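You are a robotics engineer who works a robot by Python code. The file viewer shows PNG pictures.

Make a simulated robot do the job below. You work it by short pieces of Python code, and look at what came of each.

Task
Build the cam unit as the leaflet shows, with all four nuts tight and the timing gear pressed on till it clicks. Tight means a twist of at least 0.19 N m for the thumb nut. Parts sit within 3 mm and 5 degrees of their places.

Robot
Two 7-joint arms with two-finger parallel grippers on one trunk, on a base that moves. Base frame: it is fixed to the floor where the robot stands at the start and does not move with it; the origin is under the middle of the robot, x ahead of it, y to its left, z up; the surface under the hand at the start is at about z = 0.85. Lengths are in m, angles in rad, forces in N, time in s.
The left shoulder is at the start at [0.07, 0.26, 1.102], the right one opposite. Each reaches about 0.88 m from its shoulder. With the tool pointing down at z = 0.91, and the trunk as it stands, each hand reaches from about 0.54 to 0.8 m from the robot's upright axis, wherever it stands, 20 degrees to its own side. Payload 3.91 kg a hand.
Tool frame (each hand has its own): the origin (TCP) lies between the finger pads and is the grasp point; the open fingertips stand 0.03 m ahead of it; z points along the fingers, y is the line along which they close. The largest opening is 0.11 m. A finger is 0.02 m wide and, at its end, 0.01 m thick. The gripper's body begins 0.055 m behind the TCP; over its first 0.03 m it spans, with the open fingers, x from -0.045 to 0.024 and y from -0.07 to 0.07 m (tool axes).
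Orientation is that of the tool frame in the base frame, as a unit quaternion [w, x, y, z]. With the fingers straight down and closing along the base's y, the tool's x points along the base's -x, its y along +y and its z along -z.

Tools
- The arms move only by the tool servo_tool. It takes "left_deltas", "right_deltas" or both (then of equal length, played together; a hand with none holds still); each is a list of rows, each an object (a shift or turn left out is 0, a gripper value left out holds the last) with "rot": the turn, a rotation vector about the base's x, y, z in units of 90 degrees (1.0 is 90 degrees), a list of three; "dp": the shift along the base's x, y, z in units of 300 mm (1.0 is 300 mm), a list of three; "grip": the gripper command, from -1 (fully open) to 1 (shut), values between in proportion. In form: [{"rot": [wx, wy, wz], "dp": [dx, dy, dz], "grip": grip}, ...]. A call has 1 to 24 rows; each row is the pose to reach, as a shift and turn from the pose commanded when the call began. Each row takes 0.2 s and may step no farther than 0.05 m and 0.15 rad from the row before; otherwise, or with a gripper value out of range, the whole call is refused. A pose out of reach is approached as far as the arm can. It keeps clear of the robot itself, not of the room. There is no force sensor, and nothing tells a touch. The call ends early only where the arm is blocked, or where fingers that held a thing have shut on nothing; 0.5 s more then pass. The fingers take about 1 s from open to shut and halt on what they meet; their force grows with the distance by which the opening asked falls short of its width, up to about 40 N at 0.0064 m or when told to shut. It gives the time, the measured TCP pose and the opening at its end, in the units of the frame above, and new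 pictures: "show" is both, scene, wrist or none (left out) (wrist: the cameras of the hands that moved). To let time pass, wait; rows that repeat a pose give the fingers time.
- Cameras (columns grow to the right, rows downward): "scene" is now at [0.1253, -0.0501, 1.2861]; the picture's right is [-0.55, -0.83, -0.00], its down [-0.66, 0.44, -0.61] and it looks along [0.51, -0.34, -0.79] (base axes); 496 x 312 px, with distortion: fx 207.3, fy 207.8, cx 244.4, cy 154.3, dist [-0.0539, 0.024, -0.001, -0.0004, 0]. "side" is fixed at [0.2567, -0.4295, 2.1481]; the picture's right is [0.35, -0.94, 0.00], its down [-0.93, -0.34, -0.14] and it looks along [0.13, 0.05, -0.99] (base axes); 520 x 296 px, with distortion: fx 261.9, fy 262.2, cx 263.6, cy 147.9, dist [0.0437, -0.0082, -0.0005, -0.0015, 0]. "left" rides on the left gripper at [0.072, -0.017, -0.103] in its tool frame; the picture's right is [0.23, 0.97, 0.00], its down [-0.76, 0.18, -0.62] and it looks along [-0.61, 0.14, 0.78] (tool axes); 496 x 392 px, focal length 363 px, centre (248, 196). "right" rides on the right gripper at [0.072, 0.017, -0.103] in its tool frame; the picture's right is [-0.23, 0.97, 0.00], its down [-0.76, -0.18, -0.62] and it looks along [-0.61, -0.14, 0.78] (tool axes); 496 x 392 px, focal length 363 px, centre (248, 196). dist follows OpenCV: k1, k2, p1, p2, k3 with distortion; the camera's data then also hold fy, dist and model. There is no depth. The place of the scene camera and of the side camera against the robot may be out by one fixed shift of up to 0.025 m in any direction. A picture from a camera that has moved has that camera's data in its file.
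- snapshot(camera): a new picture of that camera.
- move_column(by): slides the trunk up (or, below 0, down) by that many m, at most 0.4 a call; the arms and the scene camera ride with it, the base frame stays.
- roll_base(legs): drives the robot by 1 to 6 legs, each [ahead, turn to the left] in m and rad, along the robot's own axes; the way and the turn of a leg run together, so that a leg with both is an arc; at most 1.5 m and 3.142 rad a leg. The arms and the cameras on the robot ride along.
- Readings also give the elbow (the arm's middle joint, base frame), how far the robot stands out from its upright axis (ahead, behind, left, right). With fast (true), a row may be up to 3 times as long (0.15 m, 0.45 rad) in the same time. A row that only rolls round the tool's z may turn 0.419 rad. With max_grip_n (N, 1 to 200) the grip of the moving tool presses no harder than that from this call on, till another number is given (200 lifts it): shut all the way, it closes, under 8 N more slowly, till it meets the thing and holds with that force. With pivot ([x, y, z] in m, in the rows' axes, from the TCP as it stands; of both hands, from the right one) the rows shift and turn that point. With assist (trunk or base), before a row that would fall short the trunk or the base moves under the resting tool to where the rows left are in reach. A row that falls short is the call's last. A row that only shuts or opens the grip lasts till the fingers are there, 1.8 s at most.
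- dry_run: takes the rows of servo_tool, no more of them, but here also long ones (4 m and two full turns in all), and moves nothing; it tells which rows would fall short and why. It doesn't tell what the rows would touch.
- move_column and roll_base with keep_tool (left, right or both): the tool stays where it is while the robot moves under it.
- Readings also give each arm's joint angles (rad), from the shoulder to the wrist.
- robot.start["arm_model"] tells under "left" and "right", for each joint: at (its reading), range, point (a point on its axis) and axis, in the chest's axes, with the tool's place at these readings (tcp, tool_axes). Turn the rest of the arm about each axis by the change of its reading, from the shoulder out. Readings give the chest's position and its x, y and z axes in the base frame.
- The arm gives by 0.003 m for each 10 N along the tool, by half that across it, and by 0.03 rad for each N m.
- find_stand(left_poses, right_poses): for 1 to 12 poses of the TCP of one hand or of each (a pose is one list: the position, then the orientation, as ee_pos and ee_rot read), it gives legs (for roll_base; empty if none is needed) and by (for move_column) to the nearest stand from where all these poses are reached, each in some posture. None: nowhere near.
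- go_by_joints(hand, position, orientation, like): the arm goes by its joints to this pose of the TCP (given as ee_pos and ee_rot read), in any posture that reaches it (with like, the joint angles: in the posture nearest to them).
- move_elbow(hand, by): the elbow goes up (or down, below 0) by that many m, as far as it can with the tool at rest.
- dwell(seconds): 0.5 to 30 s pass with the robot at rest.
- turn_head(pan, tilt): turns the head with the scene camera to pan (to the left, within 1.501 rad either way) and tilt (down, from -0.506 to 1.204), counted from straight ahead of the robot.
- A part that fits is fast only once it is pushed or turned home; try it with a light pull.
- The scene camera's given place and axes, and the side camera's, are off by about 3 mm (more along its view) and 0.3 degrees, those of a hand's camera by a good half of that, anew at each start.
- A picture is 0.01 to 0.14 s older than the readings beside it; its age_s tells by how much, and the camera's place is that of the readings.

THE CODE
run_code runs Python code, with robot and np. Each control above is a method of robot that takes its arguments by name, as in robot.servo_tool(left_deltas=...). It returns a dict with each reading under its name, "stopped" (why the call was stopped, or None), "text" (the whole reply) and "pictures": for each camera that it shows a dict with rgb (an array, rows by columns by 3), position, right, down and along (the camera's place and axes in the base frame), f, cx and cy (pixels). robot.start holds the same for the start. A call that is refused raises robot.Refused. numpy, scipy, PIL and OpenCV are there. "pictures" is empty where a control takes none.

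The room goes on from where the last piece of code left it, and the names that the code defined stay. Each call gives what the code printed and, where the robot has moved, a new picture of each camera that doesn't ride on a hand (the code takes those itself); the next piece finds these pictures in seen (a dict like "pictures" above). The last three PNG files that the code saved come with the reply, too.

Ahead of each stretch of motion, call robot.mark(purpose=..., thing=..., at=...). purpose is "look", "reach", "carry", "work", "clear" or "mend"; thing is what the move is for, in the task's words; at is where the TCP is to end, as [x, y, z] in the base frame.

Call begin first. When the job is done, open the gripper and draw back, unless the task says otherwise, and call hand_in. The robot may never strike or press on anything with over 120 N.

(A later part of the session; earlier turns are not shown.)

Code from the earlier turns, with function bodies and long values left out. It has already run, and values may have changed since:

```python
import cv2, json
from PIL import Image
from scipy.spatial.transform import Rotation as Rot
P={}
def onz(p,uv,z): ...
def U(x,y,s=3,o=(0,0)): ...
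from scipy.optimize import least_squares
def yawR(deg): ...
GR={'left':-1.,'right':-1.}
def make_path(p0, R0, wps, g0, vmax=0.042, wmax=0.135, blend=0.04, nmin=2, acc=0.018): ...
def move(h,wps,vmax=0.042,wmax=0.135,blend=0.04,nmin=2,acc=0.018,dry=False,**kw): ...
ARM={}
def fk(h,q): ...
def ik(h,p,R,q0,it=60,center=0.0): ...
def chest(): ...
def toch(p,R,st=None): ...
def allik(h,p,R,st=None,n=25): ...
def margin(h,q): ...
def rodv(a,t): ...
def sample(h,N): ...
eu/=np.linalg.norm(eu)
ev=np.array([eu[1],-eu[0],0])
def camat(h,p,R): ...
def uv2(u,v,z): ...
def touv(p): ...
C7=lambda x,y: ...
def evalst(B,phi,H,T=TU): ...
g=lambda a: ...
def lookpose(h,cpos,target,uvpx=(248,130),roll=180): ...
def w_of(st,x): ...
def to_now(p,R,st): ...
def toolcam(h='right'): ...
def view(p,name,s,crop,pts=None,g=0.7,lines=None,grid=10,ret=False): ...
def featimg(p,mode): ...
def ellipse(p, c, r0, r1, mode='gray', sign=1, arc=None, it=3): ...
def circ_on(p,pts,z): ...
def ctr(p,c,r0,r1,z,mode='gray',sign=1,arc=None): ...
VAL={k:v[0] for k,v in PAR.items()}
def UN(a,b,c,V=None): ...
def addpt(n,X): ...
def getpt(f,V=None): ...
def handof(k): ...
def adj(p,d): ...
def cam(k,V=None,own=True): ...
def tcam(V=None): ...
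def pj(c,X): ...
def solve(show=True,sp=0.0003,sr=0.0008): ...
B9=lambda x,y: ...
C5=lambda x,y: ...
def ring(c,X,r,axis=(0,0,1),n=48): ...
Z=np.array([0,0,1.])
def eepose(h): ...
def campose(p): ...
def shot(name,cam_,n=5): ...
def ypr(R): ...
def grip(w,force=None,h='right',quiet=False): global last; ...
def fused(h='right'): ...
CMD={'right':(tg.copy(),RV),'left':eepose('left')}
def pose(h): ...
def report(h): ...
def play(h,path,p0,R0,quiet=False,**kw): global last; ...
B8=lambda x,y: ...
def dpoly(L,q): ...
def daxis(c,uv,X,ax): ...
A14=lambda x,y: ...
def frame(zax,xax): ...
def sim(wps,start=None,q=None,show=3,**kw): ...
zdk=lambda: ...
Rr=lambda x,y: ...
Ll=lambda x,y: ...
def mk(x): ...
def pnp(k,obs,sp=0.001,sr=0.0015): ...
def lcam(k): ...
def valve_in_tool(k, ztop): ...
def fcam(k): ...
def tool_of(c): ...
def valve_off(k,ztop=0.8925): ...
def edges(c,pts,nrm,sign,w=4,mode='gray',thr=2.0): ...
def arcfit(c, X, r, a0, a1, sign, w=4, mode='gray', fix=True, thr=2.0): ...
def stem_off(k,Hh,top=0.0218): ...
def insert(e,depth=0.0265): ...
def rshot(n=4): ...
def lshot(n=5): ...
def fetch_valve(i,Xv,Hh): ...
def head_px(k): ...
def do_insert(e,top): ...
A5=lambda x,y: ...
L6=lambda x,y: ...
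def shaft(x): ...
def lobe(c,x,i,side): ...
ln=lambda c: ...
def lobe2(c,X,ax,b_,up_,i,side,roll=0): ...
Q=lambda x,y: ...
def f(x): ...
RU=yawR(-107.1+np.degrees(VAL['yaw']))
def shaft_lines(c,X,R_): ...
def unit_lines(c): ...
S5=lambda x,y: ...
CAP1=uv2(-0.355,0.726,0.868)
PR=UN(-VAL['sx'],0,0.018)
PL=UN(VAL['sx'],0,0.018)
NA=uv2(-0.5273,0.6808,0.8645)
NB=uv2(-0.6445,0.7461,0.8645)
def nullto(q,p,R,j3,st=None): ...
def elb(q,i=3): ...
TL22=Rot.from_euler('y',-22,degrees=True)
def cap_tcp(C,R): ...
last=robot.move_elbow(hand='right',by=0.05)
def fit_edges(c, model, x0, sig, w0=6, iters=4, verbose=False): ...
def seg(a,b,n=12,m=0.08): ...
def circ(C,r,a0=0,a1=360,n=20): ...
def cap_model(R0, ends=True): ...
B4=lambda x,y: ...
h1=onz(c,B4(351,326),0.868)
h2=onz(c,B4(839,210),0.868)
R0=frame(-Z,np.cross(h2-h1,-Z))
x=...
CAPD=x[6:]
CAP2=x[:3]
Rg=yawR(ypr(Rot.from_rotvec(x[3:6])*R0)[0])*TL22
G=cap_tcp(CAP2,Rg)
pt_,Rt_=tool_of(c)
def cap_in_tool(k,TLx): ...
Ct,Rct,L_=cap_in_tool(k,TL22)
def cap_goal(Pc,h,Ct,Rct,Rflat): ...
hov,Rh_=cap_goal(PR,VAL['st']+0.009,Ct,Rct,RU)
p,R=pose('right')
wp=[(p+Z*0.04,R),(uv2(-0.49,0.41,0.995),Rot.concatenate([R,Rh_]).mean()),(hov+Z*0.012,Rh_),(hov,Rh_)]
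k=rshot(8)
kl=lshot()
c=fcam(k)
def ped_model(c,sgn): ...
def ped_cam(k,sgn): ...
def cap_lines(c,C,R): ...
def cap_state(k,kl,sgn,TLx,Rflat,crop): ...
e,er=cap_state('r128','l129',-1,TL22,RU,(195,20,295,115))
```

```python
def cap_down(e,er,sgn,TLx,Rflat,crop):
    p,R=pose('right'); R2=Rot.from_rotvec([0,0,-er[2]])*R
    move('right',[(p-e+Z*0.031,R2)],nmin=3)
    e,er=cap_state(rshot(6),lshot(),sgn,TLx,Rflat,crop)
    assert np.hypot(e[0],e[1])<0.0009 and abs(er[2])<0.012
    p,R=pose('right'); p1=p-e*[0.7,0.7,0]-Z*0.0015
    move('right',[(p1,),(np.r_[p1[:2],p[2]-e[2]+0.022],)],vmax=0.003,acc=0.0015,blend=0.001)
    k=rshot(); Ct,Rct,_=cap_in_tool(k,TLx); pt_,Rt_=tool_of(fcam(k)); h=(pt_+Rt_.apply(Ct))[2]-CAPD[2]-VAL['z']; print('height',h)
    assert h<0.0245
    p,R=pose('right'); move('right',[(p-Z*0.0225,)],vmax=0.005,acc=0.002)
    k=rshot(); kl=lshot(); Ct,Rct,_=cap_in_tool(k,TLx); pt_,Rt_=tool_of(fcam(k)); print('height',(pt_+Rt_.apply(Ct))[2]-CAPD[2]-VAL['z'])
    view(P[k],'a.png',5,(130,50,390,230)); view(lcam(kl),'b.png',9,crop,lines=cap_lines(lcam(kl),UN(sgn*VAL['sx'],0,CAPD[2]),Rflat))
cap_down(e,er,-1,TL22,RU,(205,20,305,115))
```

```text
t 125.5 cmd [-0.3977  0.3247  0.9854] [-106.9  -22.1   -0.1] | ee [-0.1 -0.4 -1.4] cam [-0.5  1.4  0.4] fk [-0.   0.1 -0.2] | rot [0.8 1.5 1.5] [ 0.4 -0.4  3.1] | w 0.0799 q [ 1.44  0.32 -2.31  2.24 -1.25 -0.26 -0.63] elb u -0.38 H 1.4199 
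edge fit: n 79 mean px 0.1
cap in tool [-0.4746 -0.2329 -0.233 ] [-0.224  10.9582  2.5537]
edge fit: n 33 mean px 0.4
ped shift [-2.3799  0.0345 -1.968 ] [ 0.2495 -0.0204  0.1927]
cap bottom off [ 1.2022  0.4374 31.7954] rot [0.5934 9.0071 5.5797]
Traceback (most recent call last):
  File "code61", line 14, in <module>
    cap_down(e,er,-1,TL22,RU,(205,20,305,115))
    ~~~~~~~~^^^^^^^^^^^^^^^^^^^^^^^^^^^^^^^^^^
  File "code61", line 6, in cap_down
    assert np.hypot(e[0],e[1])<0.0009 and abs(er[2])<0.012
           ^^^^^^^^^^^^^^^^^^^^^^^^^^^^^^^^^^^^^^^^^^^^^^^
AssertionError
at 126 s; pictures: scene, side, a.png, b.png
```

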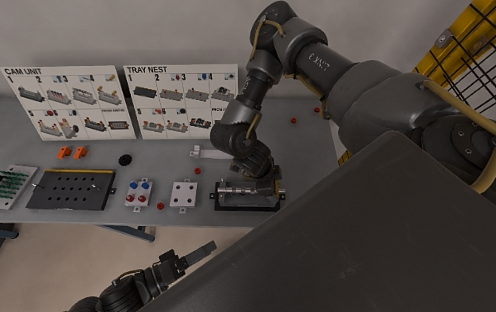

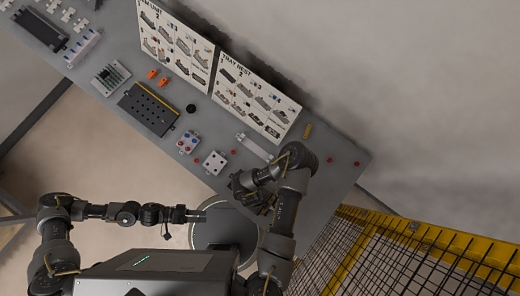

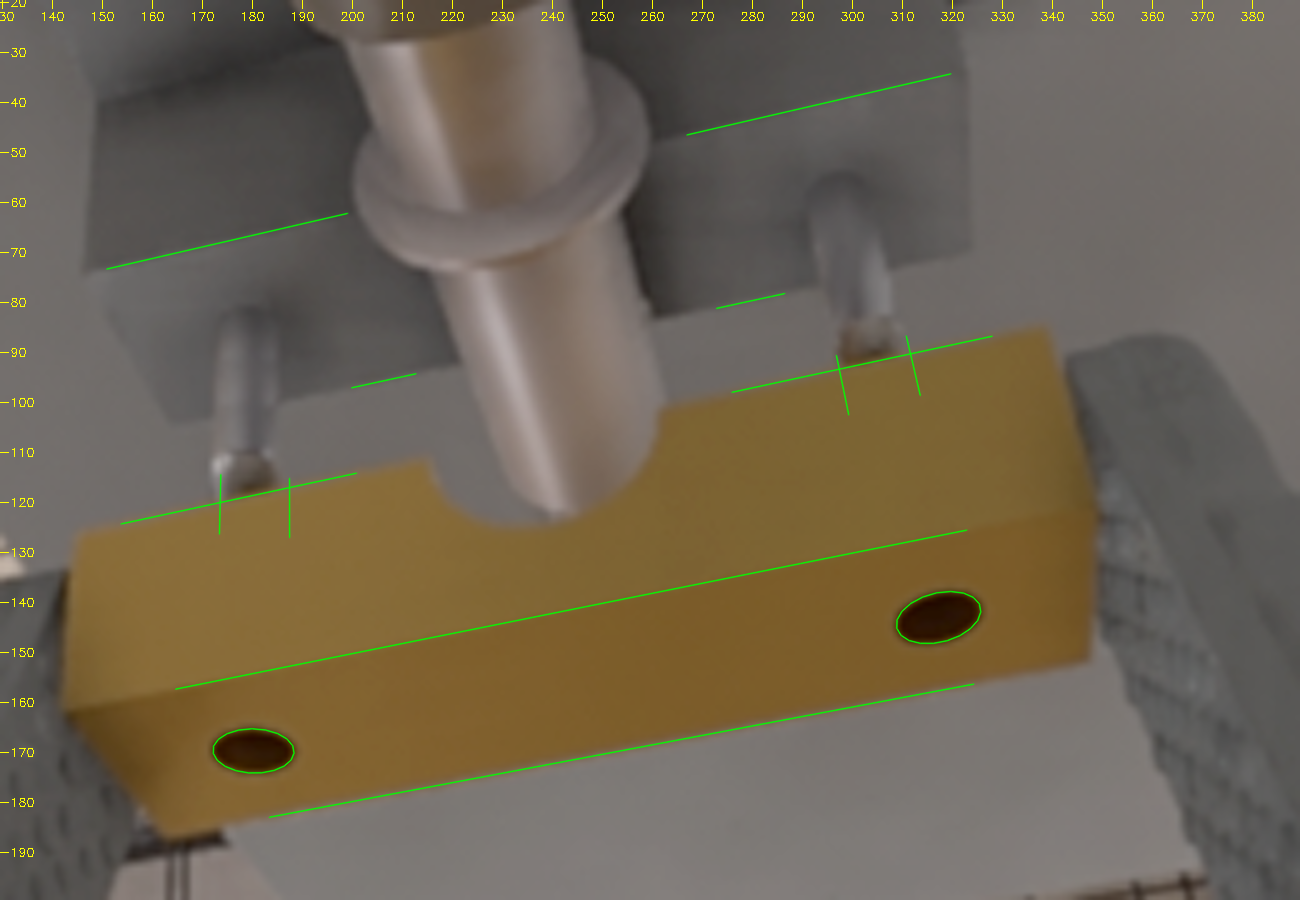

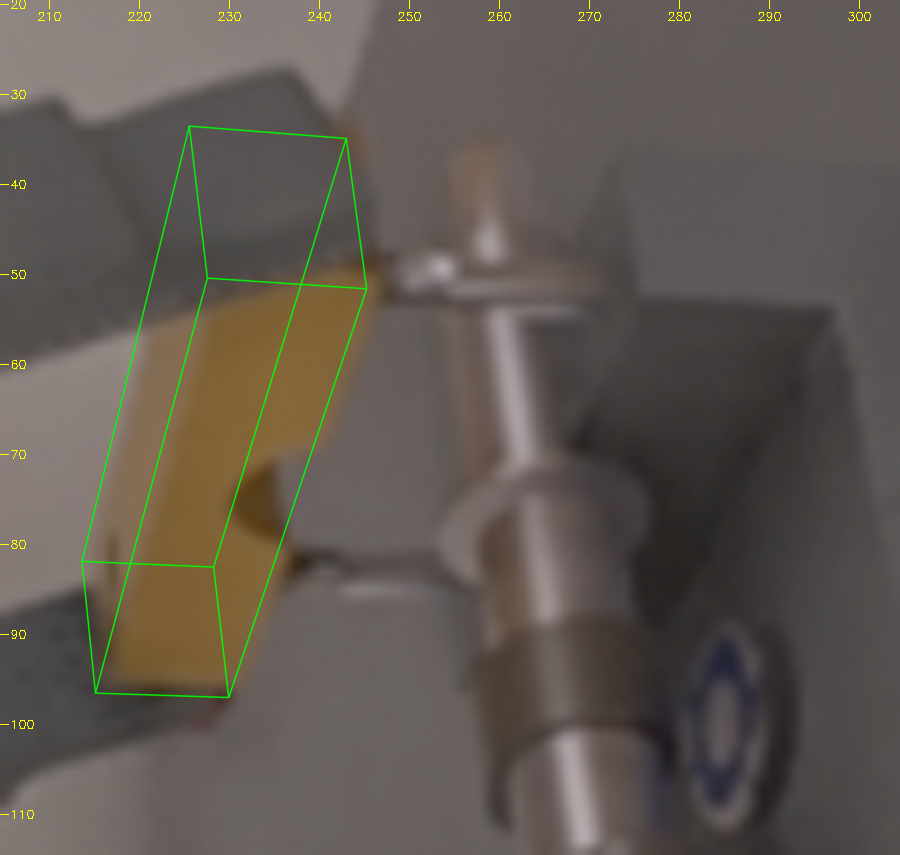

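```python
def ped_model(c,sgn):
    sx,sy,pw,bw=[VAL[k_] for k_ in('sx','sy','pw','bw')]; O=UN(sgn*sx,0,0); cs=[]
    for e_ in (-1,1):
        for s_ in(-1,1): cs.append((seg(UN(sgn*sx+e_*pw,s_*0.015,0),UN(sgn*sx+e_*pw,s_*(0.022 if e_==sgn else 0.039),0),6,0.02),'gray',1.2))
    for s_ in(-1,1):
        cs.append((seg(UN(sgn*sx-pw,s_*bw,0),UN(sgn*sx+pw,s_*bw,0),8,0.1),'gray',1.2))
        cs.append((seg(UN(sgn*(sx-pw),s_*bw,0),UN(sgn*(sx-pw),s_*bw,VAL['zd']),8,0.1),'gray',1.2))
        S=UN(sgn*sx,s_*sy,0); d=np.cross(c['position']-S,Z); d/=np.linalg.norm(d)
        if tool_of(c)[0][2]>0.99:
            for e_ in(-1,1): cs.append((seg(S+d*e_*0.00305+Z*0.019,S+d*e_*0.00305+Z*0.025,6,0),'gray',2))
    def model(x):
        R=Rot.from_rotvec(x[3:6]).as_matrix(); return [((np.array(p_)-O)@R.T+O+x[:3],m,t) for p_,m,t in cs]
    return model,O
cap_state('r128','l129',-1,TL22,RU,(195,20,295,115))
e,er=cap_state('r130','l131',-1,TL22,RU,(205,20,305,115))
```

```text
edge fit: n 87 mean px 0.1
cap in tool [-0.4889 -0.2296 -0.201 ] [-0.0531  9.7656  2.6388]
edge fit: n 74 mean px 0.21
ped shift [-0.7971  0.4238 -0.1883] [0.3176 0.5925 1.7147]
cap bottom off [ 1.061   0.0271 38.819 ] rot [ 0.7487  8.3581 -3.2803]
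edge fit: n 79 mean px 0.1
cap in tool [-0.4746 -0.2329 -0.233 ] [-0.224  10.9582  2.5537]
edge fit: n 55 mean px 0.19
ped shift [-1.2734 -0.2122 -0.6864] [ 0.626  -0.2328  0.1259]
cap bottom off [ 0.1083  0.6868 30.514 ] rot [0.6873 8.585  5.646 ]
at 126 s; pictures: a.png, b.png
```

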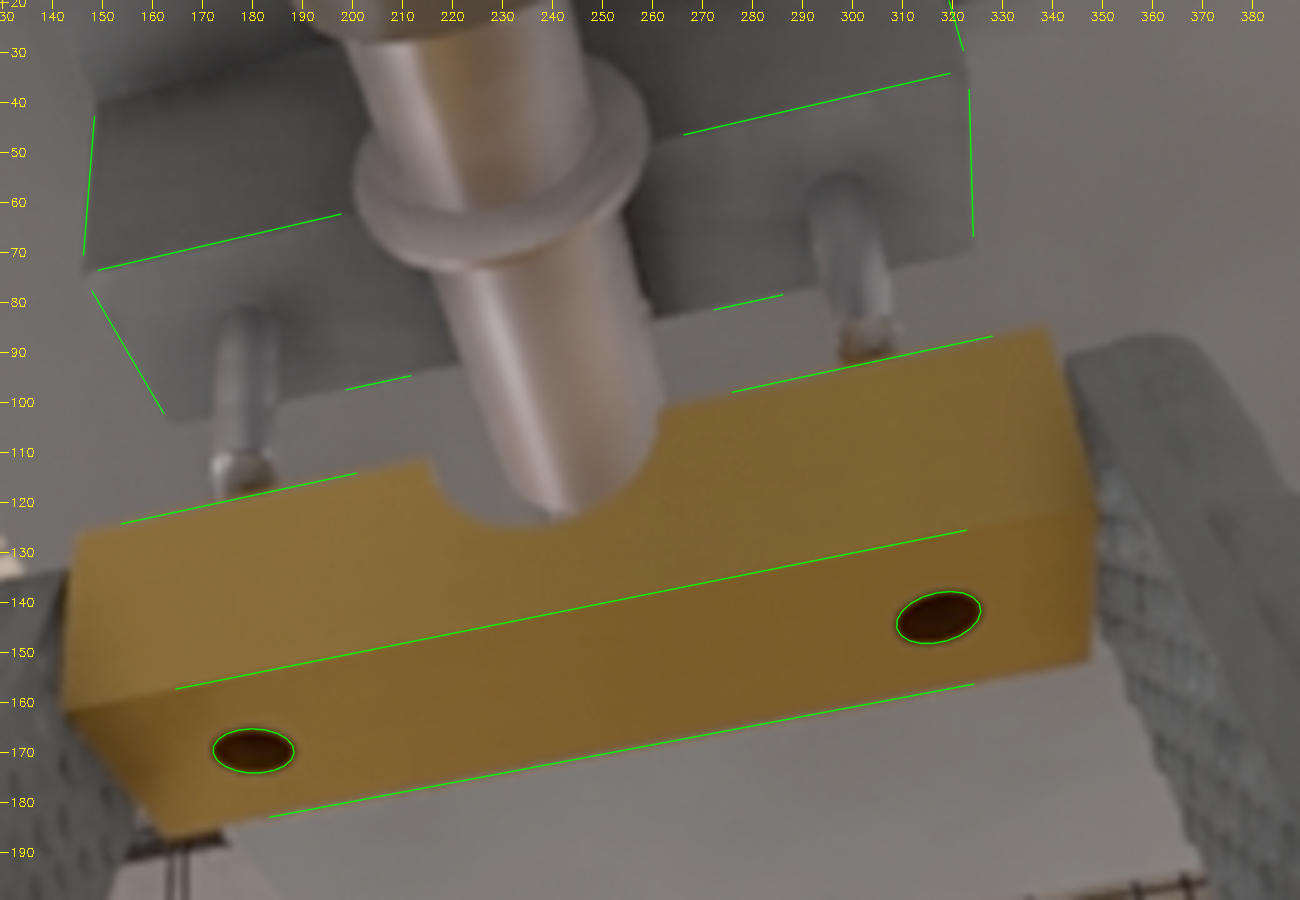

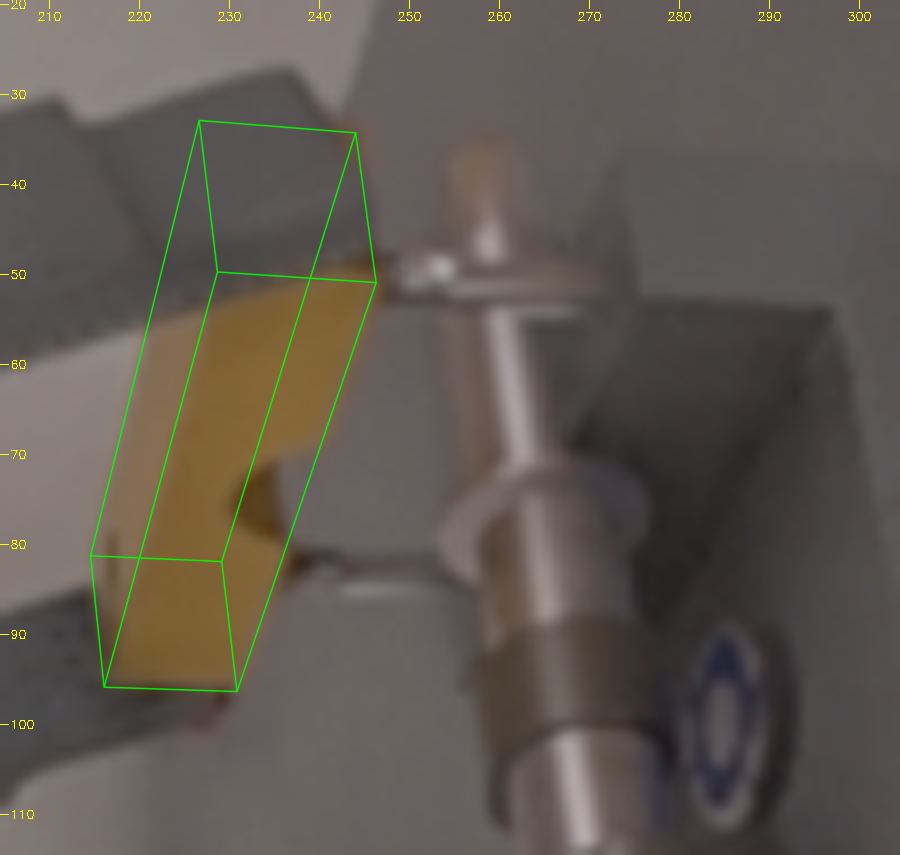

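```python
def cap_slide(e,er,sgn,TLx,Rflat,crop):
    p,R=pose('right'); p1=p-e*[0.85,0.85,0]-Z*0.0008; R2=Rot.from_rotvec([0,0,-0.5*er[2]])*R
    play('right',[(p1,R2,1.0)]+[(p1-Z*d_,R2,1.0) for d_ in(0.001,0.003,0.0055,e[2]-0.0228)],p,R)
    k=rshot(); Ct,Rct,_=cap_in_tool(k,TLx); c,_=ped_cam(k,sgn); pt_,Rt_=tool_of(c); h=(pt_+Rt_.apply(Ct))[2]-CAPD[2]-VAL['z']; print('height',h)
    assert h<0.0242
    p,R=pose('right'); move('right',[(p-Z*0.0225,)],vmax=0.005,acc=0.002)
    k=rshot(); kl=lshot(); Ct,Rct,_=cap_in_tool(k,TLx); pt_,Rt_=tool_of(fcam(k)); print('height',(pt_+Rt_.apply(Ct))[2]-CAPD[2]-VAL['z'],k,kl)
    view(P[k],'a.png',5,(130,50,390,230)); view(lcam(kl),'b.png',9,crop,lines=cap_lines(lcam(kl),UN(sgn*VAL['sx'],0,CAPD[2]),Rflat))
cap_slide(e+uv2(-0.0003,0,-0.0003),er,-1,TL22,RU,(205,20,305,115))
```

```text
t 126.8 cmd [-0.3976  0.3241  0.9771] [-107.1  -22.1   -0.1] | ee [ 0.2 -0.1  0.3] cam [0.4 0.9 0. ] fk [-0.7 -0.7 -0.3] | rot [0.8 1.5 4.3] [1.6 0.7 6.6] | w 0.0799 q [ 1.42  0.32 -2.31  2.22 -1.24 -0.27 -0.64] elb u -0.38 H 1.4199 
edge fit: n 77 mean px 0.08
cap in tool [-0.507  -0.2349 -0.185 ] [ 0.3042 10.091   3.0842]
edge fit: n 55 mean px 0.23
ped shift [-0.6307  0.0838 -0.4406] [0.9021 0.0834 1.4963]
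height 0.022627755011882633
t 128.4 cmd [-0.3976  0.3241  0.9546] [-107.1  -22.1   -0.1] | ee [0.5 0.4 1.7] cam [ 0.   1.8 -0.1] fk [-0.2 -0.4  0.9] | rot [-2.3 -0.9  4.9] [0.6 0.4 5.9] | w 0.0799 q [ 1.37  0.32 -2.32  2.15 -1.23 -0.3  -0.69] elb u -0.38 H 1.42 
edge fit: n 75 mean px 0.34
cap in tool [ 0.1152 -0.0414 -1.1507] [6.6264 6.7662 4.9787]
height 0.0010148850335788273 r133 l134
at 128 s; pictures: scene, side, a.png, b.png
```

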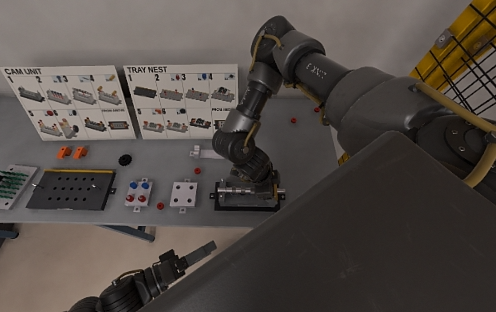

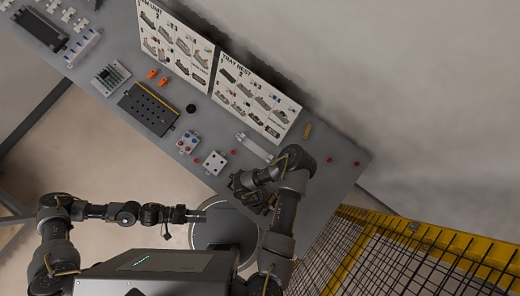

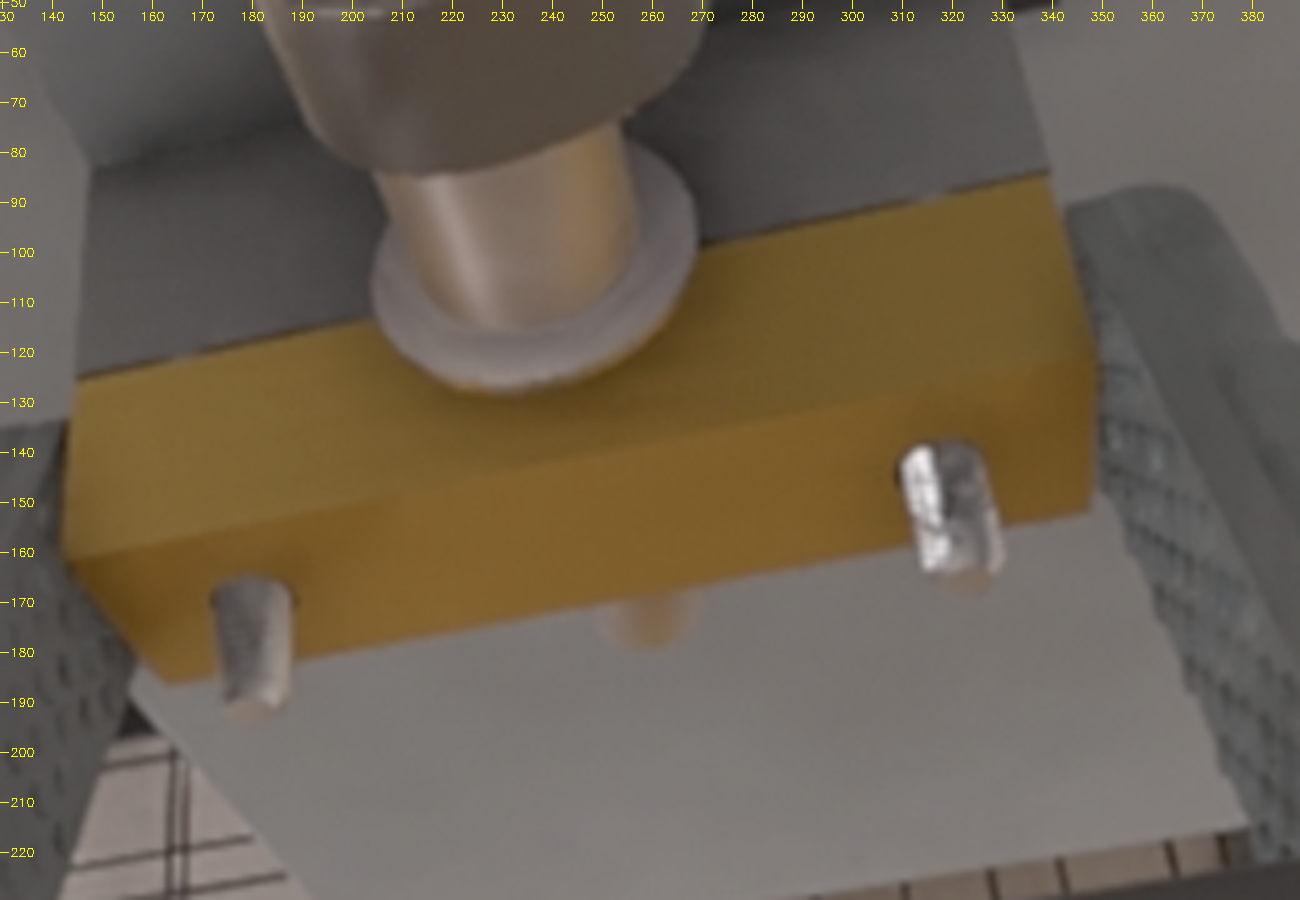

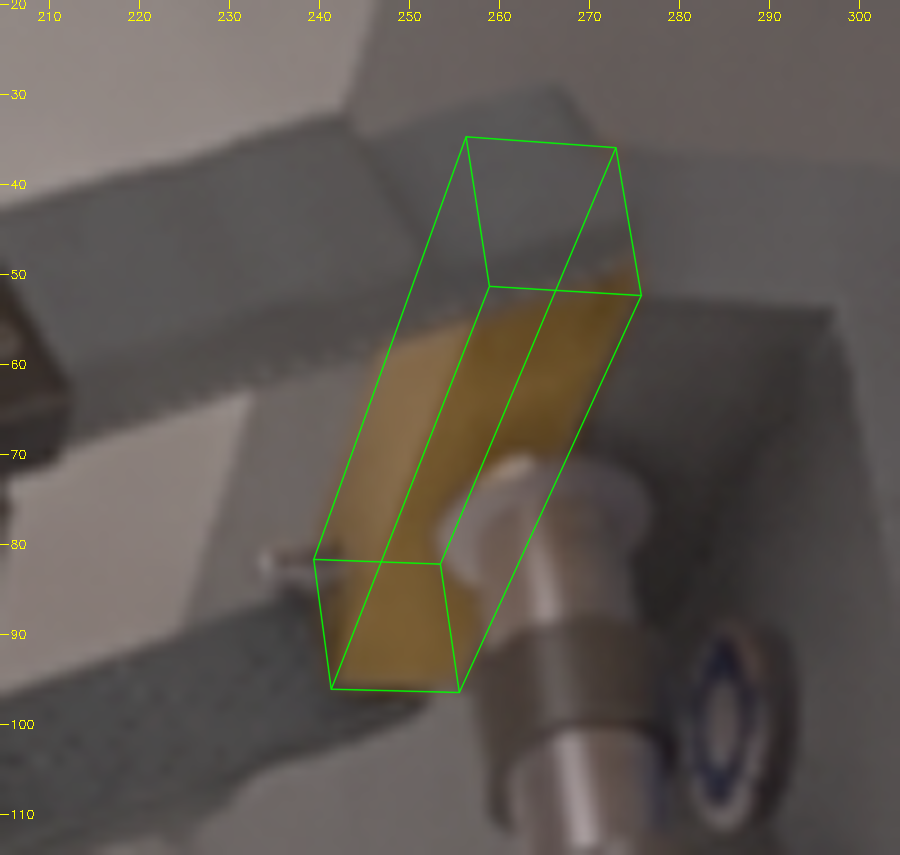

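```python
def simst(wps,start,q,st,j3=-2.15,**kw):
    path=make_path(start[0],start[1],wps,GR['right'],**kw); qs=[];es=[]
    for p_,R_,g in path:
        pc,Rc_=toch(p_,R_,st); q,e=ik('right',pc,Rc_,q,40)
        pp,RR,pts,axs=fk('right',q); nv=np.linalg.svd(np.vstack([np.cross(axs,pp-pts).T,axs.T]))[2][-1]
        A=ARM['right']; x=(q-(A['lo']+A['hi'])/2)/((A['hi']-A['lo'])/2); gq=-np.sign(x)*np.maximum(0,abs(x)-0.8)
        q2,e2=ik('right',pc,Rc_,q+nv*np.clip(2*gq@nv,-0.1,0.1),20)
        if e2<2e-4: q,e=q2,e2
        qs.append(q);es.append(e)
    qs=np.array(qs); el=np.array([touv(w_of(st,fk('right',x)[2][3])) for x in qs]); m=np.array([margin('right',x) for x in qs]); F=fk('right',qs[-1])[2]
    print('n',len(path),'err',round(max(es),4),'marg',m.min(0).round(2),'elb u min',el[:,0].min().round(3),'q',qs[-1].round(2),'elb',el[-1].round(2),'J5',touv(w_of(st,F[4])).round(2),'J6',touv(w_of(st,F[5])).round(2))
    return (path[-1][0],path[-1][1]),qs[-1]
def stnow(dz=0): c_,C_=chest(); return (c_[0],c_[1],np.arctan2(C_[1,0],C_[0,0]),c_[2]+dz)
p,R=pose('right'); qn=np.array(last['right_joint angles']); TL=Rot.from_euler('y',-15,degrees=True); Rc1=yawR(-271.1)*TL; G1=cap_tcp(CAP1,Rc1); RUf=yawR(-287.24)
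LF=UN(VAL['sx'],-VAL['sy'],0.018); LB=UN(VAL['sx'],VAL['sy'],0.018); RF=UN(-VAL['sx'],-VAL['sy'],0.018); RB=UN(-VAL['sx'],VAL['sy'],0.018)
for dz in (0.06,0.09):
    print('dz',dz); st=stnow(-dz)
    wp1=[(p+Z*0.05,R),(uv2(-0.41,0.50,1.01),yawR(-185)),(G1+Z*(0.035+dz)-eu*0.03-ev*0.03,yawR(-265)*TL),(G1+Z*(0.035+dz),Rc1)]
    a,q=simst(wp1,(p,R),qn,stnow())
    a,q=simst([(G1,Rc1)],(G1+Z*0.035,Rc1),q,st)
    a,q=simst([(G1+Z*0.04-eu*0.015,Rc1),(uv2(-0.38,0.56,0.97),Rc1),(PL+Z*0.06,RUf*TL),(PL+Z*0.016,)],a,q,st)
    for N_,S_ in ((NA,LB),(NB,LF)):
        a,q=simst([(a[0]+Z*0.05,),(uv2(-0.4,0.48,1.0),yawR(-200)),(N_+Z*0.06,yawR(-130)),(N_+Z*0.022,)],a,q,st)
        a2,q2=simst([(a[0]+Z*0.05,),(uv2(-0.4,0.48,1.0),yawR(-50)),(S_+Z*0.06,yawR(10)),(S_+Z*0.036,)],a,q,st)
        a,q=simst([(a2[0],yawR(-90)),(a2[0],yawR(-190)),(a2[0],yawR(-290))],a2,q2,st)
```

```text
dz 0.06
n 26 err 0.0001 marg [1.48 0.74 0.29 0.24 0.18 1.51 2.34] elb u min -0.618 q [ 1.32  0.62 -1.9   0.6  -1.    0.5   0.45] elb [-0.49  0.53  1.33] J5 [-0.4   0.72  1.24] J6 [-0.41  0.74  1.16]
n 3 err 0.0001 marg [1.67 0.92 0.56 0.37 0.48 1.37 2.54] elb u min -0.482 q [ 1.24  0.52 -2.01  0.41 -0.91  0.64  0.46] elb [-0.46  0.51  1.24] J5 [-0.39  0.72  1.14] J6 [-0.41  0.74  1.07]
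n 15 err 0.0001 marg [1.59 0.88 0.64 0.2  0.21 1.39 0.64] elb u min -0.653 q [ 1.3   0.48 -1.85  2.24 -1.17 -0.62  2.25] elb [-0.44  0.52  1.26] J5 [-0.27  0.36  1.21] J6 [-0.28  0.32  1.14]
n 25 err 0.0001 marg [1.37 0.86 0.47 0.17 0.27 1.41 0.62] elb u min -0.655 q [ 1.34  0.97 -2.07  1.13 -0.89  0.16 -1.88] elb [-0.62  0.51  1.29] J5 [-0.52  0.67  1.15] J6 [-0.53  0.68  1.08]
n 22 err 0.0 marg [1.35 0.71 0.49 0.3  0.29 1.76 0.17] elb u min -0.658 q [ 1.57  0.31 -2.08  2.11 -1.12 -0.25 -2.83] elb [-0.37  0.51  1.34] J5 [-0.22  0.37  1.24] J6 [-0.23  0.35  1.17]
n 41 err 0.0001 marg [1.39 0.71 0.48 0.41 0.29 1.75 0.22] elb u min -0.377 q [ 1.54  0.33 -2.03  2.11 -1.18 -0.26  2.4 ] elb [-0.38  0.51  1.33] J5 [-0.22  0.37  1.24] J6 [-0.23  0.35  1.17]
n 25 err 0.0001 marg [1.3  0.73 0.33 0.28 0.28 1.27 0.55] elb u min -0.687 q [ 1.16  0.8  -2.24  0.31 -0.82  0.73 -2.21] elb [-0.57  0.51  1.23] J5 [-0.6   0.72  1.13] J6 [-0.64  0.75  1.08]
n 22 err 0.0001 marg [1.37 0.59 0.41 0.22 0.2  1.35 0.39] elb u min -0.698 q [ 1.54  0.18 -2.07  2.21 -1.17 -0.31 -2.61] elb [-0.33  0.49  1.33] J5 [-0.21  0.31  1.24] J6 [-0.23  0.3   1.17]
n 41 err 0.0001 marg [1.43 0.59 0.5  0.31 0.28 1.69 0.37] elb u min -0.329 q [ 1.53  0.19 -2.06  2.21 -1.18 -0.31  2.63] elb [-0.33  0.49  1.33] J5 [-0.21  0.31  1.24] J6 [-0.23  0.3   1.17]
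dz 0.09
n 26 err 0.0001 marg [1.48 0.74 0.29 0.24 0.18 1.56 2.34] elb u min -0.619 q [ 1.38  0.68 -1.87  0.71 -1.05  0.45  0.48] elb [-0.51  0.53  1.35] J5 [-0.4   0.72  1.27] J6 [-0.41  0.74  1.19]
n 3 err 0.0 marg [1.61 1.01 0.65 0.54 0.43 1.49 2.53] elb u min -0.503 q [ 1.31  0.61 -1.92  0.58 -0.98  0.52  0.46] elb [-0.49  0.52  1.24] J5 [-0.4   0.72  1.14] J6 [-0.41  0.74  1.07]
n 15 err 0.0001 marg [1.47 0.85 0.67 0.13 0.23 1.44 0.55] elb u min -0.655 q [ 1.41  0.46 -1.9   2.31 -1.17 -0.57  2.36] elb [-0.42  0.52  1.26] J5 [-0.27  0.35  1.21] J6 [-0.28  0.32  1.14]
n 25 err 0.0001 marg [1.25 0.85 0.48 0.11 0.26 1.47 0.54] elb u min -0.662 q [ 1.42  1.01 -2.07  1.2  -0.95  0.14 -1.87] elb [-0.63  0.51  1.28] J5 [-0.52  0.67  1.15] J6 [-0.53  0.68  1.08]
n 22 err 0.0 marg [1.24 0.72 0.49 0.25 0.26 1.81 0.22] elb u min -0.665 q [ 1.65  0.31 -2.06  2.16 -1.14 -0.19 -2.78] elb [-0.37  0.51  1.34] J5 [-0.22  0.36  1.24] J6 [-0.23  0.35  1.17]
n 41 err 0.0001 marg [1.32 0.71 0.5  0.35 0.29 1.81 0.27] elb u min -0.375 q [ 1.62  0.33 -2.02  2.16 -1.18 -0.2   2.45] elb [-0.38  0.51  1.33] J5 [-0.22  0.36  1.24] J6 [-0.23  0.35  1.17]
n 25 err 0.0001 marg [1.21 0.73 0.42 0.23 0.27 1.43 0.51] elb u min -0.695 q [ 1.27  0.89 -2.13  0.47 -0.95  0.57 -2.3 ] elb [-0.6   0.51  1.24] J5 [-0.61  0.73  1.14] J6 [-0.64  0.75  1.08]
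n 22 err 0.0001 marg [1.25 0.58 0.47 0.16 0.23 1.49 0.45] elb u min -0.7 q [ 1.62  0.18 -2.05  2.27 -1.17 -0.25 -2.55] elb [-0.33  0.49  1.34] J5 [-0.22  0.31  1.24] J6 [-0.23  0.3   1.17]
n 41 err 0.0001 marg [1.34 0.58 0.52 0.25 0.29 1.76 0.32] elb u min -0.326 q [ 1.62  0.18 -2.04  2.27 -1.18 -0.25  2.68] elb [-0.33  0.49  1.33] J5 [-0.22  0.31  1.24] J6 [-0.23  0.3   1.17]
at 128 s; pictures: none, as the robot has not moved
```

```python
dz=0.07
wp1=[(p+Z*0.045,R),(uv2(-0.375,0.50,1.01),yawR(-175)*TL),(G1+Z*(0.04+dz)-eu*0.025-ev*0.05,yawR(-255)*TL),(G1+Z*(0.035+dz),Rc1)]
simst(wp1,(p,R),qn,stnow())
BOX=np.array([[x_,y_,z_] for x_ in(-0.045,0.024) for y_ in(-0.07,0.07) for z_ in(-0.055,-0.11)]+[[x_,y_,z_] for x_ in(0.055,0.11) for y_ in(-0.005,0.045) for z_ in(-0.09,-0.145)]+[[x_,y_,0.03] for x_ in(-0.01,0.01) for y_ in(-0.065,0.065)])
def leafclear(path):
    m=1
    for p_,R_,g in path:
        for x_ in p_+R_.apply(BOX):
            u_,v_,z_=touv(x_); m=min(m,np.linalg.norm([max(0,-0.28-u_),max(0,(0.583+(z_-0.85)*0.522-v_)*0.886),max(0,z_-1.122)]))
    return round(m,3)
print('leaflet clearance',leafclear(make_path(p,R,wp1+[(G1,)],0)))
assert leafclear(make_path(p,R,wp1+[(G1,)],0))>0.025
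robot.mark(purpose='clear',thing='bearing cap 1',at=(p+Z*0.045).tolist()); grip(0.10)
robot.mark(purpose='reach',thing='bearing cap 2',at=G1.tolist())
move('right',wp1,wmax=0.145,vmax=0.045,acc=0.015); kl0=lshot(8)
z0=last['chest position'][2]; last=robot.move_column(by=-dz,keep_tool='left'); print(last['chest position'][2]-z0,last['stopped'])
CMD['right']=(CMD['right'][0]-Z*dz,CMD['right'][1]); report('right'); report('left')
k=rshot(6); kl=lshot(8); print(kl0,k,kl)
view(fcam(k),'a.png',3,(0,0,496,300),lines=cap_lines(fcam(k),CAP1,yawR(-271.1)),grid=20)
Image.fromarray(np.hstack([view(P[k_],'',4,(215,0,385,275),ret=True) for k_ in(kl0,kl)])).save('b.png')
```

```text
n 25 err 0.0001 marg [1.46 0.74 0.29 0.26 0.18 1.54 2.34] elb u min -0.572 q [ 1.33  0.64 -1.86  0.63 -1.04  0.47  0.44] elb [-0.49  0.53  1.33] J5 [-0.4   0.72  1.25] J6 [-0.41  0.74  1.17]
leaflet clearance 0.035
t 129.0 cmd [-0.3976  0.3241  0.9546] [-107.1  -22.1   -0.1] | ee [ 1.2  1.3 -0.1] cam [ 0.9  1.  -0.5] fk [ 0.3  0.1 -0.6] | rot [-2.9 -0.8  2.2] [-1.2  0.9  1.8] | w 0.0998 q [ 1.36  0.32 -2.32  2.14 -1.23 -0.3  -0.69] elb u -0.38 H 1.4199 
t 134.3 cmd [-0.3625  0.7281  0.9905] [ 88.9 -15.    0. ] | ee [-0.9 -0.8  0.1] cam [-1.2  0.2  0.8] fk [-0.8 -1.   0.7] | rot [ 4.  -0.6 -0.2] [3.4 0.3 1.3] | w 0.0998 q [ 1.34  0.64 -1.88  0.64 -1.02  0.48  0.46] elb u -0.5 H 1.42 
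-0.07030000000000003 None
t 136.0 cmd [-0.3625  0.7281  0.9205] [ 88.9 -15.    0. ] | ee [-0.1 -1.4  0.2] cam [-0.6  0.9  0.2] fk [-0.2  0.   2.2] | rot [ 3.   1.2 -0.4] [ 4.3 -1.5  2.3] | w 0.0998 q [ 1.35  0.65 -1.92  0.67 -1.    0.49  0.49] elb u -0.5 H 1.3497 
t 136.0 cmd [-0.2009  0.1151  1.0165] [ 14.5  -5.6 -76.3] | ee [ 0.5 -0.1  1.6] cam [ 0.5 -0.1  1.6] fk [-0.4  0.8  2.2] | rot [0. 0. 0.] [0. 0. 0.] | w 0.11 q [ 0.72  0.77 -1.87  2.35  0.06 -0.17  1.99] elb u 0.22 H 1.3497 
l135 r136 l137
at 136 s; pictures: scene, side, a.png, b.png
```

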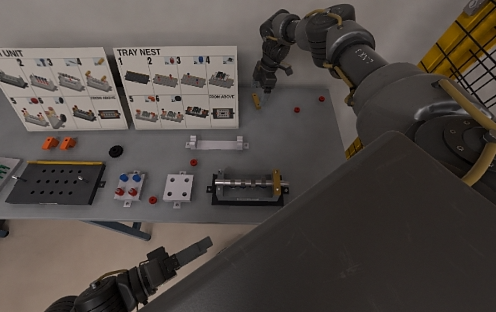

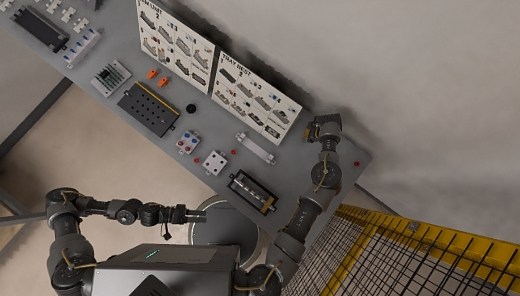

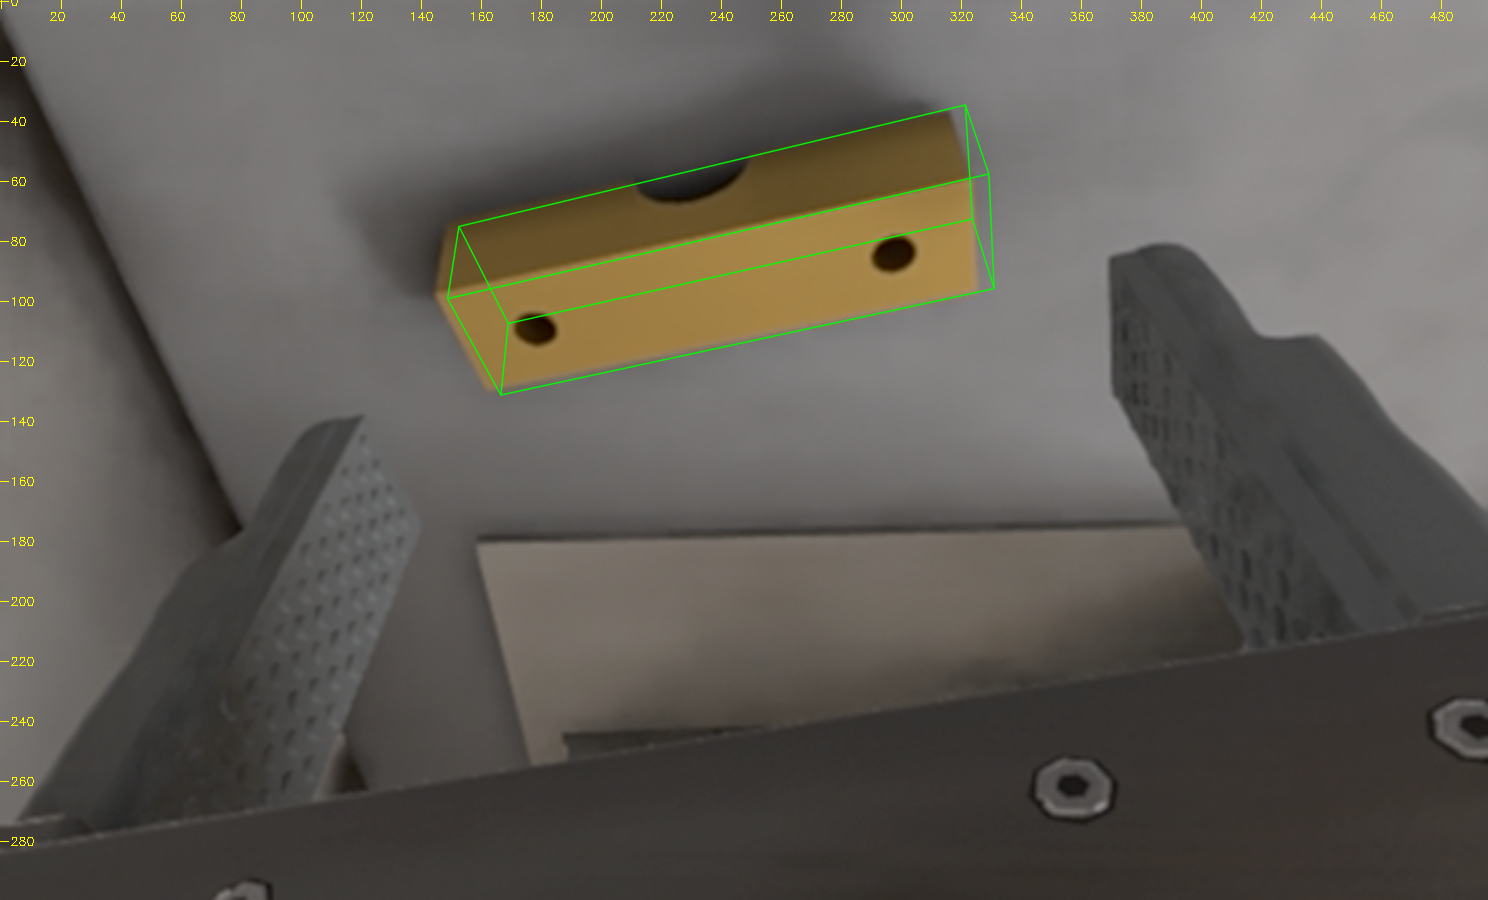

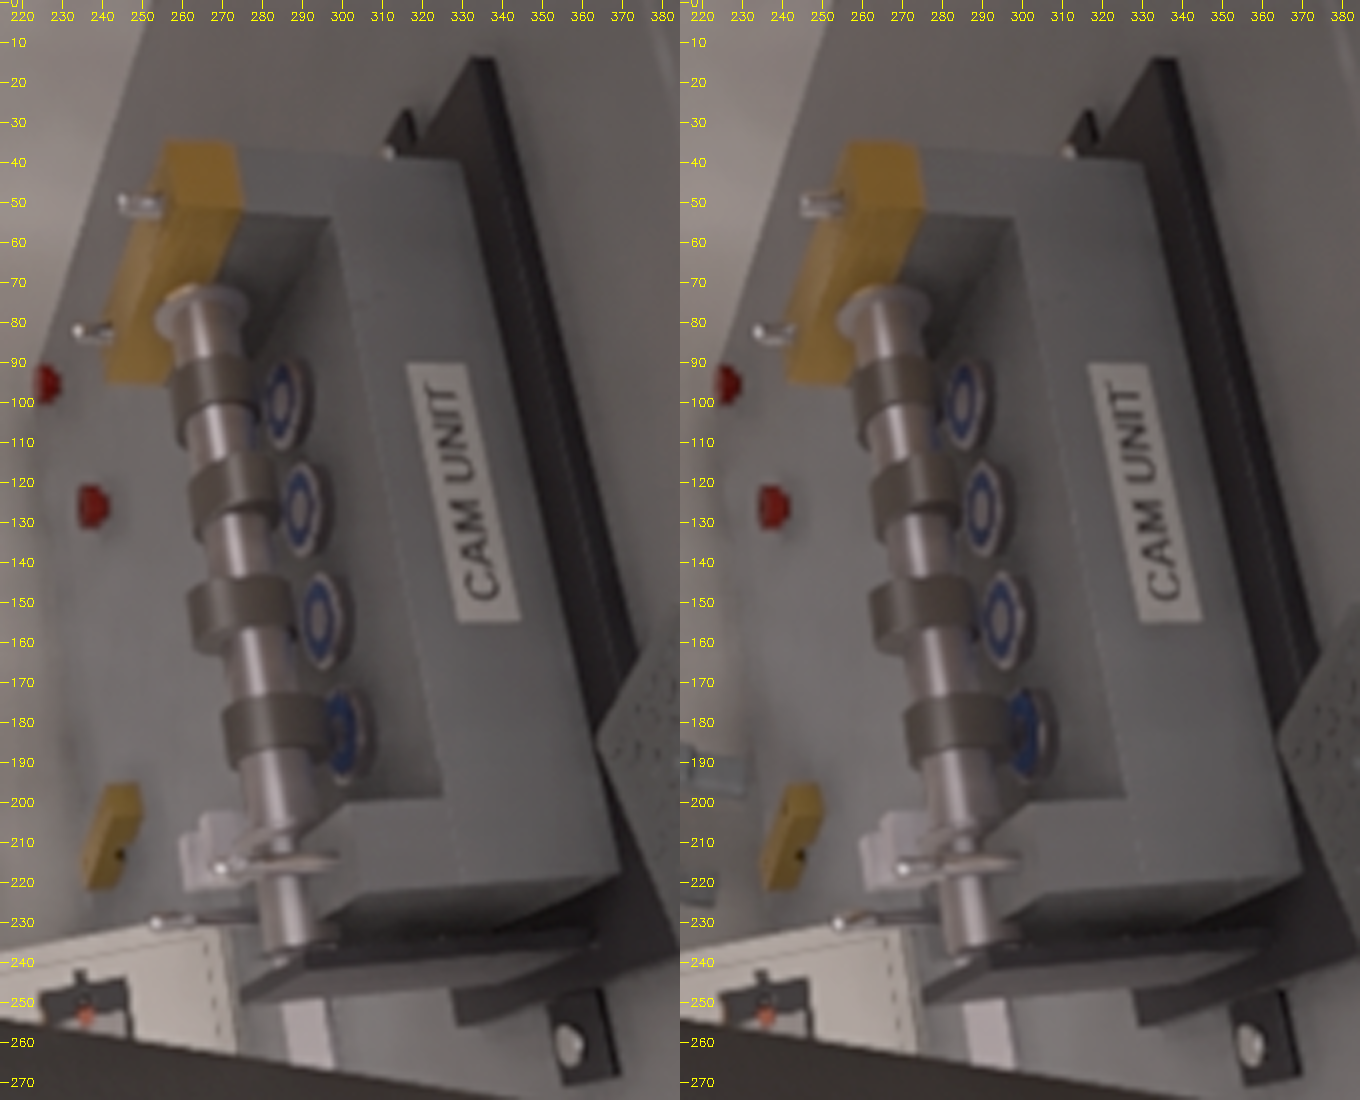

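```python
def lcam(k):
    c=dict(cam('l2')); c['rgb']=P[k]['rgb']; g=lambda a:cv2.GaussianBlur(cv2.cvtColor(a,cv2.COLOR_RGB2GRAY).astype(np.float32)[82:162,310:352],(0,0),1)
    M=cv2.findTransformECC(g(P['l2']['rgb']),g(P[k]['rgb']),np.eye(2,3,dtype=np.float32),cv2.MOTION_TRANSLATION)[1]; c['cx']+=float(M[0,2]); c['cy']+=float(M[1,2]); return c
print(lcam('l137')['cx'],lcam('l137')['cy'])
c=fcam('r136'); print('bench back',touv(onz(c,U(60,160),0.85)),touv(onz(c,U(240,522),0.85)),'leaflet foot',touv(onz(c,U(477,543),0.85)))
h1=onz(c,U(535,328),0.8672); h2=onz(c,U(893,253),0.8672); R0=frame(-Z,np.cross(h2-h1,-Z))
x,L_=fit_edges(c,cap_model(R0),np.r_[(h1+h2)/2,0,0,0,CAPD],[.003,.003,.001,.002,.002,.05,1e-5,1e-5,1e-5,1e-5,1e-4],w0=4)
CAP1=x[:3]; Rg=yawR(ypr(Rot.from_rotvec(x[3:6])*R0)[0])*TL; G=cap_tcp(CAP1,Rg); pt_,Rt_=tool_of(c); p,R=pose('right'); print(touv(CAP1),ypr(Rg),touv(G-pt_))
print('max v',max(touv(x_)[1] for x_ in G+Rg.apply(BOX)),max(touv(x_)[1] for x_ in pt_+Rt_.apply(BOX)))
```

```text
248.50688123703003 196.19581319391727
bench back [-0.3637  0.823   0.85  ] [-0.282  0.822  0.85 ] leaflet foot [-0.2744  0.775   0.85  ]
edge fit: n 104 mean px 0.09
[-0.354   0.728   0.8666] [ 87.9224 -15.      -0.    ] [ 0.0013  0.0021 -0.0367]
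max v 0.8109933900736027 0.8098865807218375
at 136 s; pictures: none, as the robot has not moved
```

```python
move('right',[(p+(G-pt_)*[0.8,0.8,0.4],Rg,0.096),(p+G-pt_+Z*0.001,Rg)],vmax=0.02,acc=0.006)
grip(None,25); assert 0.076<last['right_width']<0.083
k=rshot(); Ct,Rct,L_=cap_in_tool(k,TL); view(P[k],'c.png',4,(110,60,390,200),lines=L_)
hov,Rh_=cap_goal(PL,VAL['st']+0.009,Ct,Rct,RUf); p,R=pose('right')
robot.mark(purpose='carry',thing='bearing cap 2',at=cap_goal(PL,0,Ct,Rct,RUf)[0].tolist())
wp=[(p+Z*0.025-ev*0.004,R),(uv2(-0.365,0.62,0.96),R),(uv2(-0.29,0.48,1.0),Rh_),(hov+Z*0.012,Rh_),(hov,Rh_)]
simst(wp,(p,R),np.array(last['right_joint angles']),stnow()); print(leafclear(make_path(p,R,wp,0))); assert leafclear(make_path(p,R,wp,0))>0.025
move('right',wp,vmax=0.038,acc=0.008,blend=0.025)
e,er=cap_state(rshot(8),lshot(),1,TL,RUf,(215,185,320,265))
```

```text
t 137.5 cmd [-0.3611  0.7302  0.8848] [ 87.9 -15.    0. ] | ee [-0.2  0.2  0.1] cam [-1.   1.3 -0.6] fk [-0.8 -1.1  0.7] | rot [ 3.4 -0.4 -0.4] [ 2.5 -0.2  3.2] | w 0.0968 q [ 1.27  0.55 -2.    0.47 -0.92  0.61  0.49] elb u -0.47 H 1.3498 
t 139.0 cmd [-0.3611  0.7302  0.8848] [ 87.9 -15.    0. ] | ee [-0.1  0.3  0.6] cam [-1.1  1.3  0.2] fk [-0.1 -0.4  1.7] | rot [ 1.7 -1.3 -0.6] [ 1.5 -2.   0.2] | w 0.0799 q [ 1.27  0.55 -1.98  0.48 -0.92  0.59  0.48] elb u -0.47 H 1.3498 
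edge fit: n 88 mean px 0.08
cap in tool [-0.0479 -0.2227  0.3769] [ 0.5056  1.7038 -1.4937]
n 14 err 0.0001 marg [1.48 0.86 0.64 0.12 0.23 1.47 0.55] elb u min -0.624 q [ 1.47  0.46 -1.9   2.37 -1.19 -0.54  2.43] elb [-0.42  0.52  1.3 ] J5 [-0.28  0.35  1.25] J6 [-0.29  0.32  1.18]
0.03
t 143.0 cmd [-0.2401  0.3247  0.995 ] [ 72.7 -15.1   0.1] | ee [-0.8  0.7  0.5] cam [-1.2  0.1  0.9] fk [-0.1 -0.1  0.2] | rot [1.  4.4 1.7] [-1.9  2.1  1.8] | w 0.0799 q [ 1.46  0.46 -1.89  2.37 -1.2  -0.54  2.44] elb u -0.42 H 1.3502 
edge fit: n 88 mean px 0.21
cap in tool [-0.1742 -0.2516  0.7275] [ 1.0691  6.1048 -1.4644]
edge fit: n 78 mean px 0.54
ped shift [ 0.5839  0.5568 -0.4436] [0.2485 1.1223 2.0736]
cap bottom off [-1.3429 -0.1342 38.9439] rot [-2.5859 -1.4634 -0.4949]
at 143 s; pictures: scene, side, c.png, a.png, b.png
```

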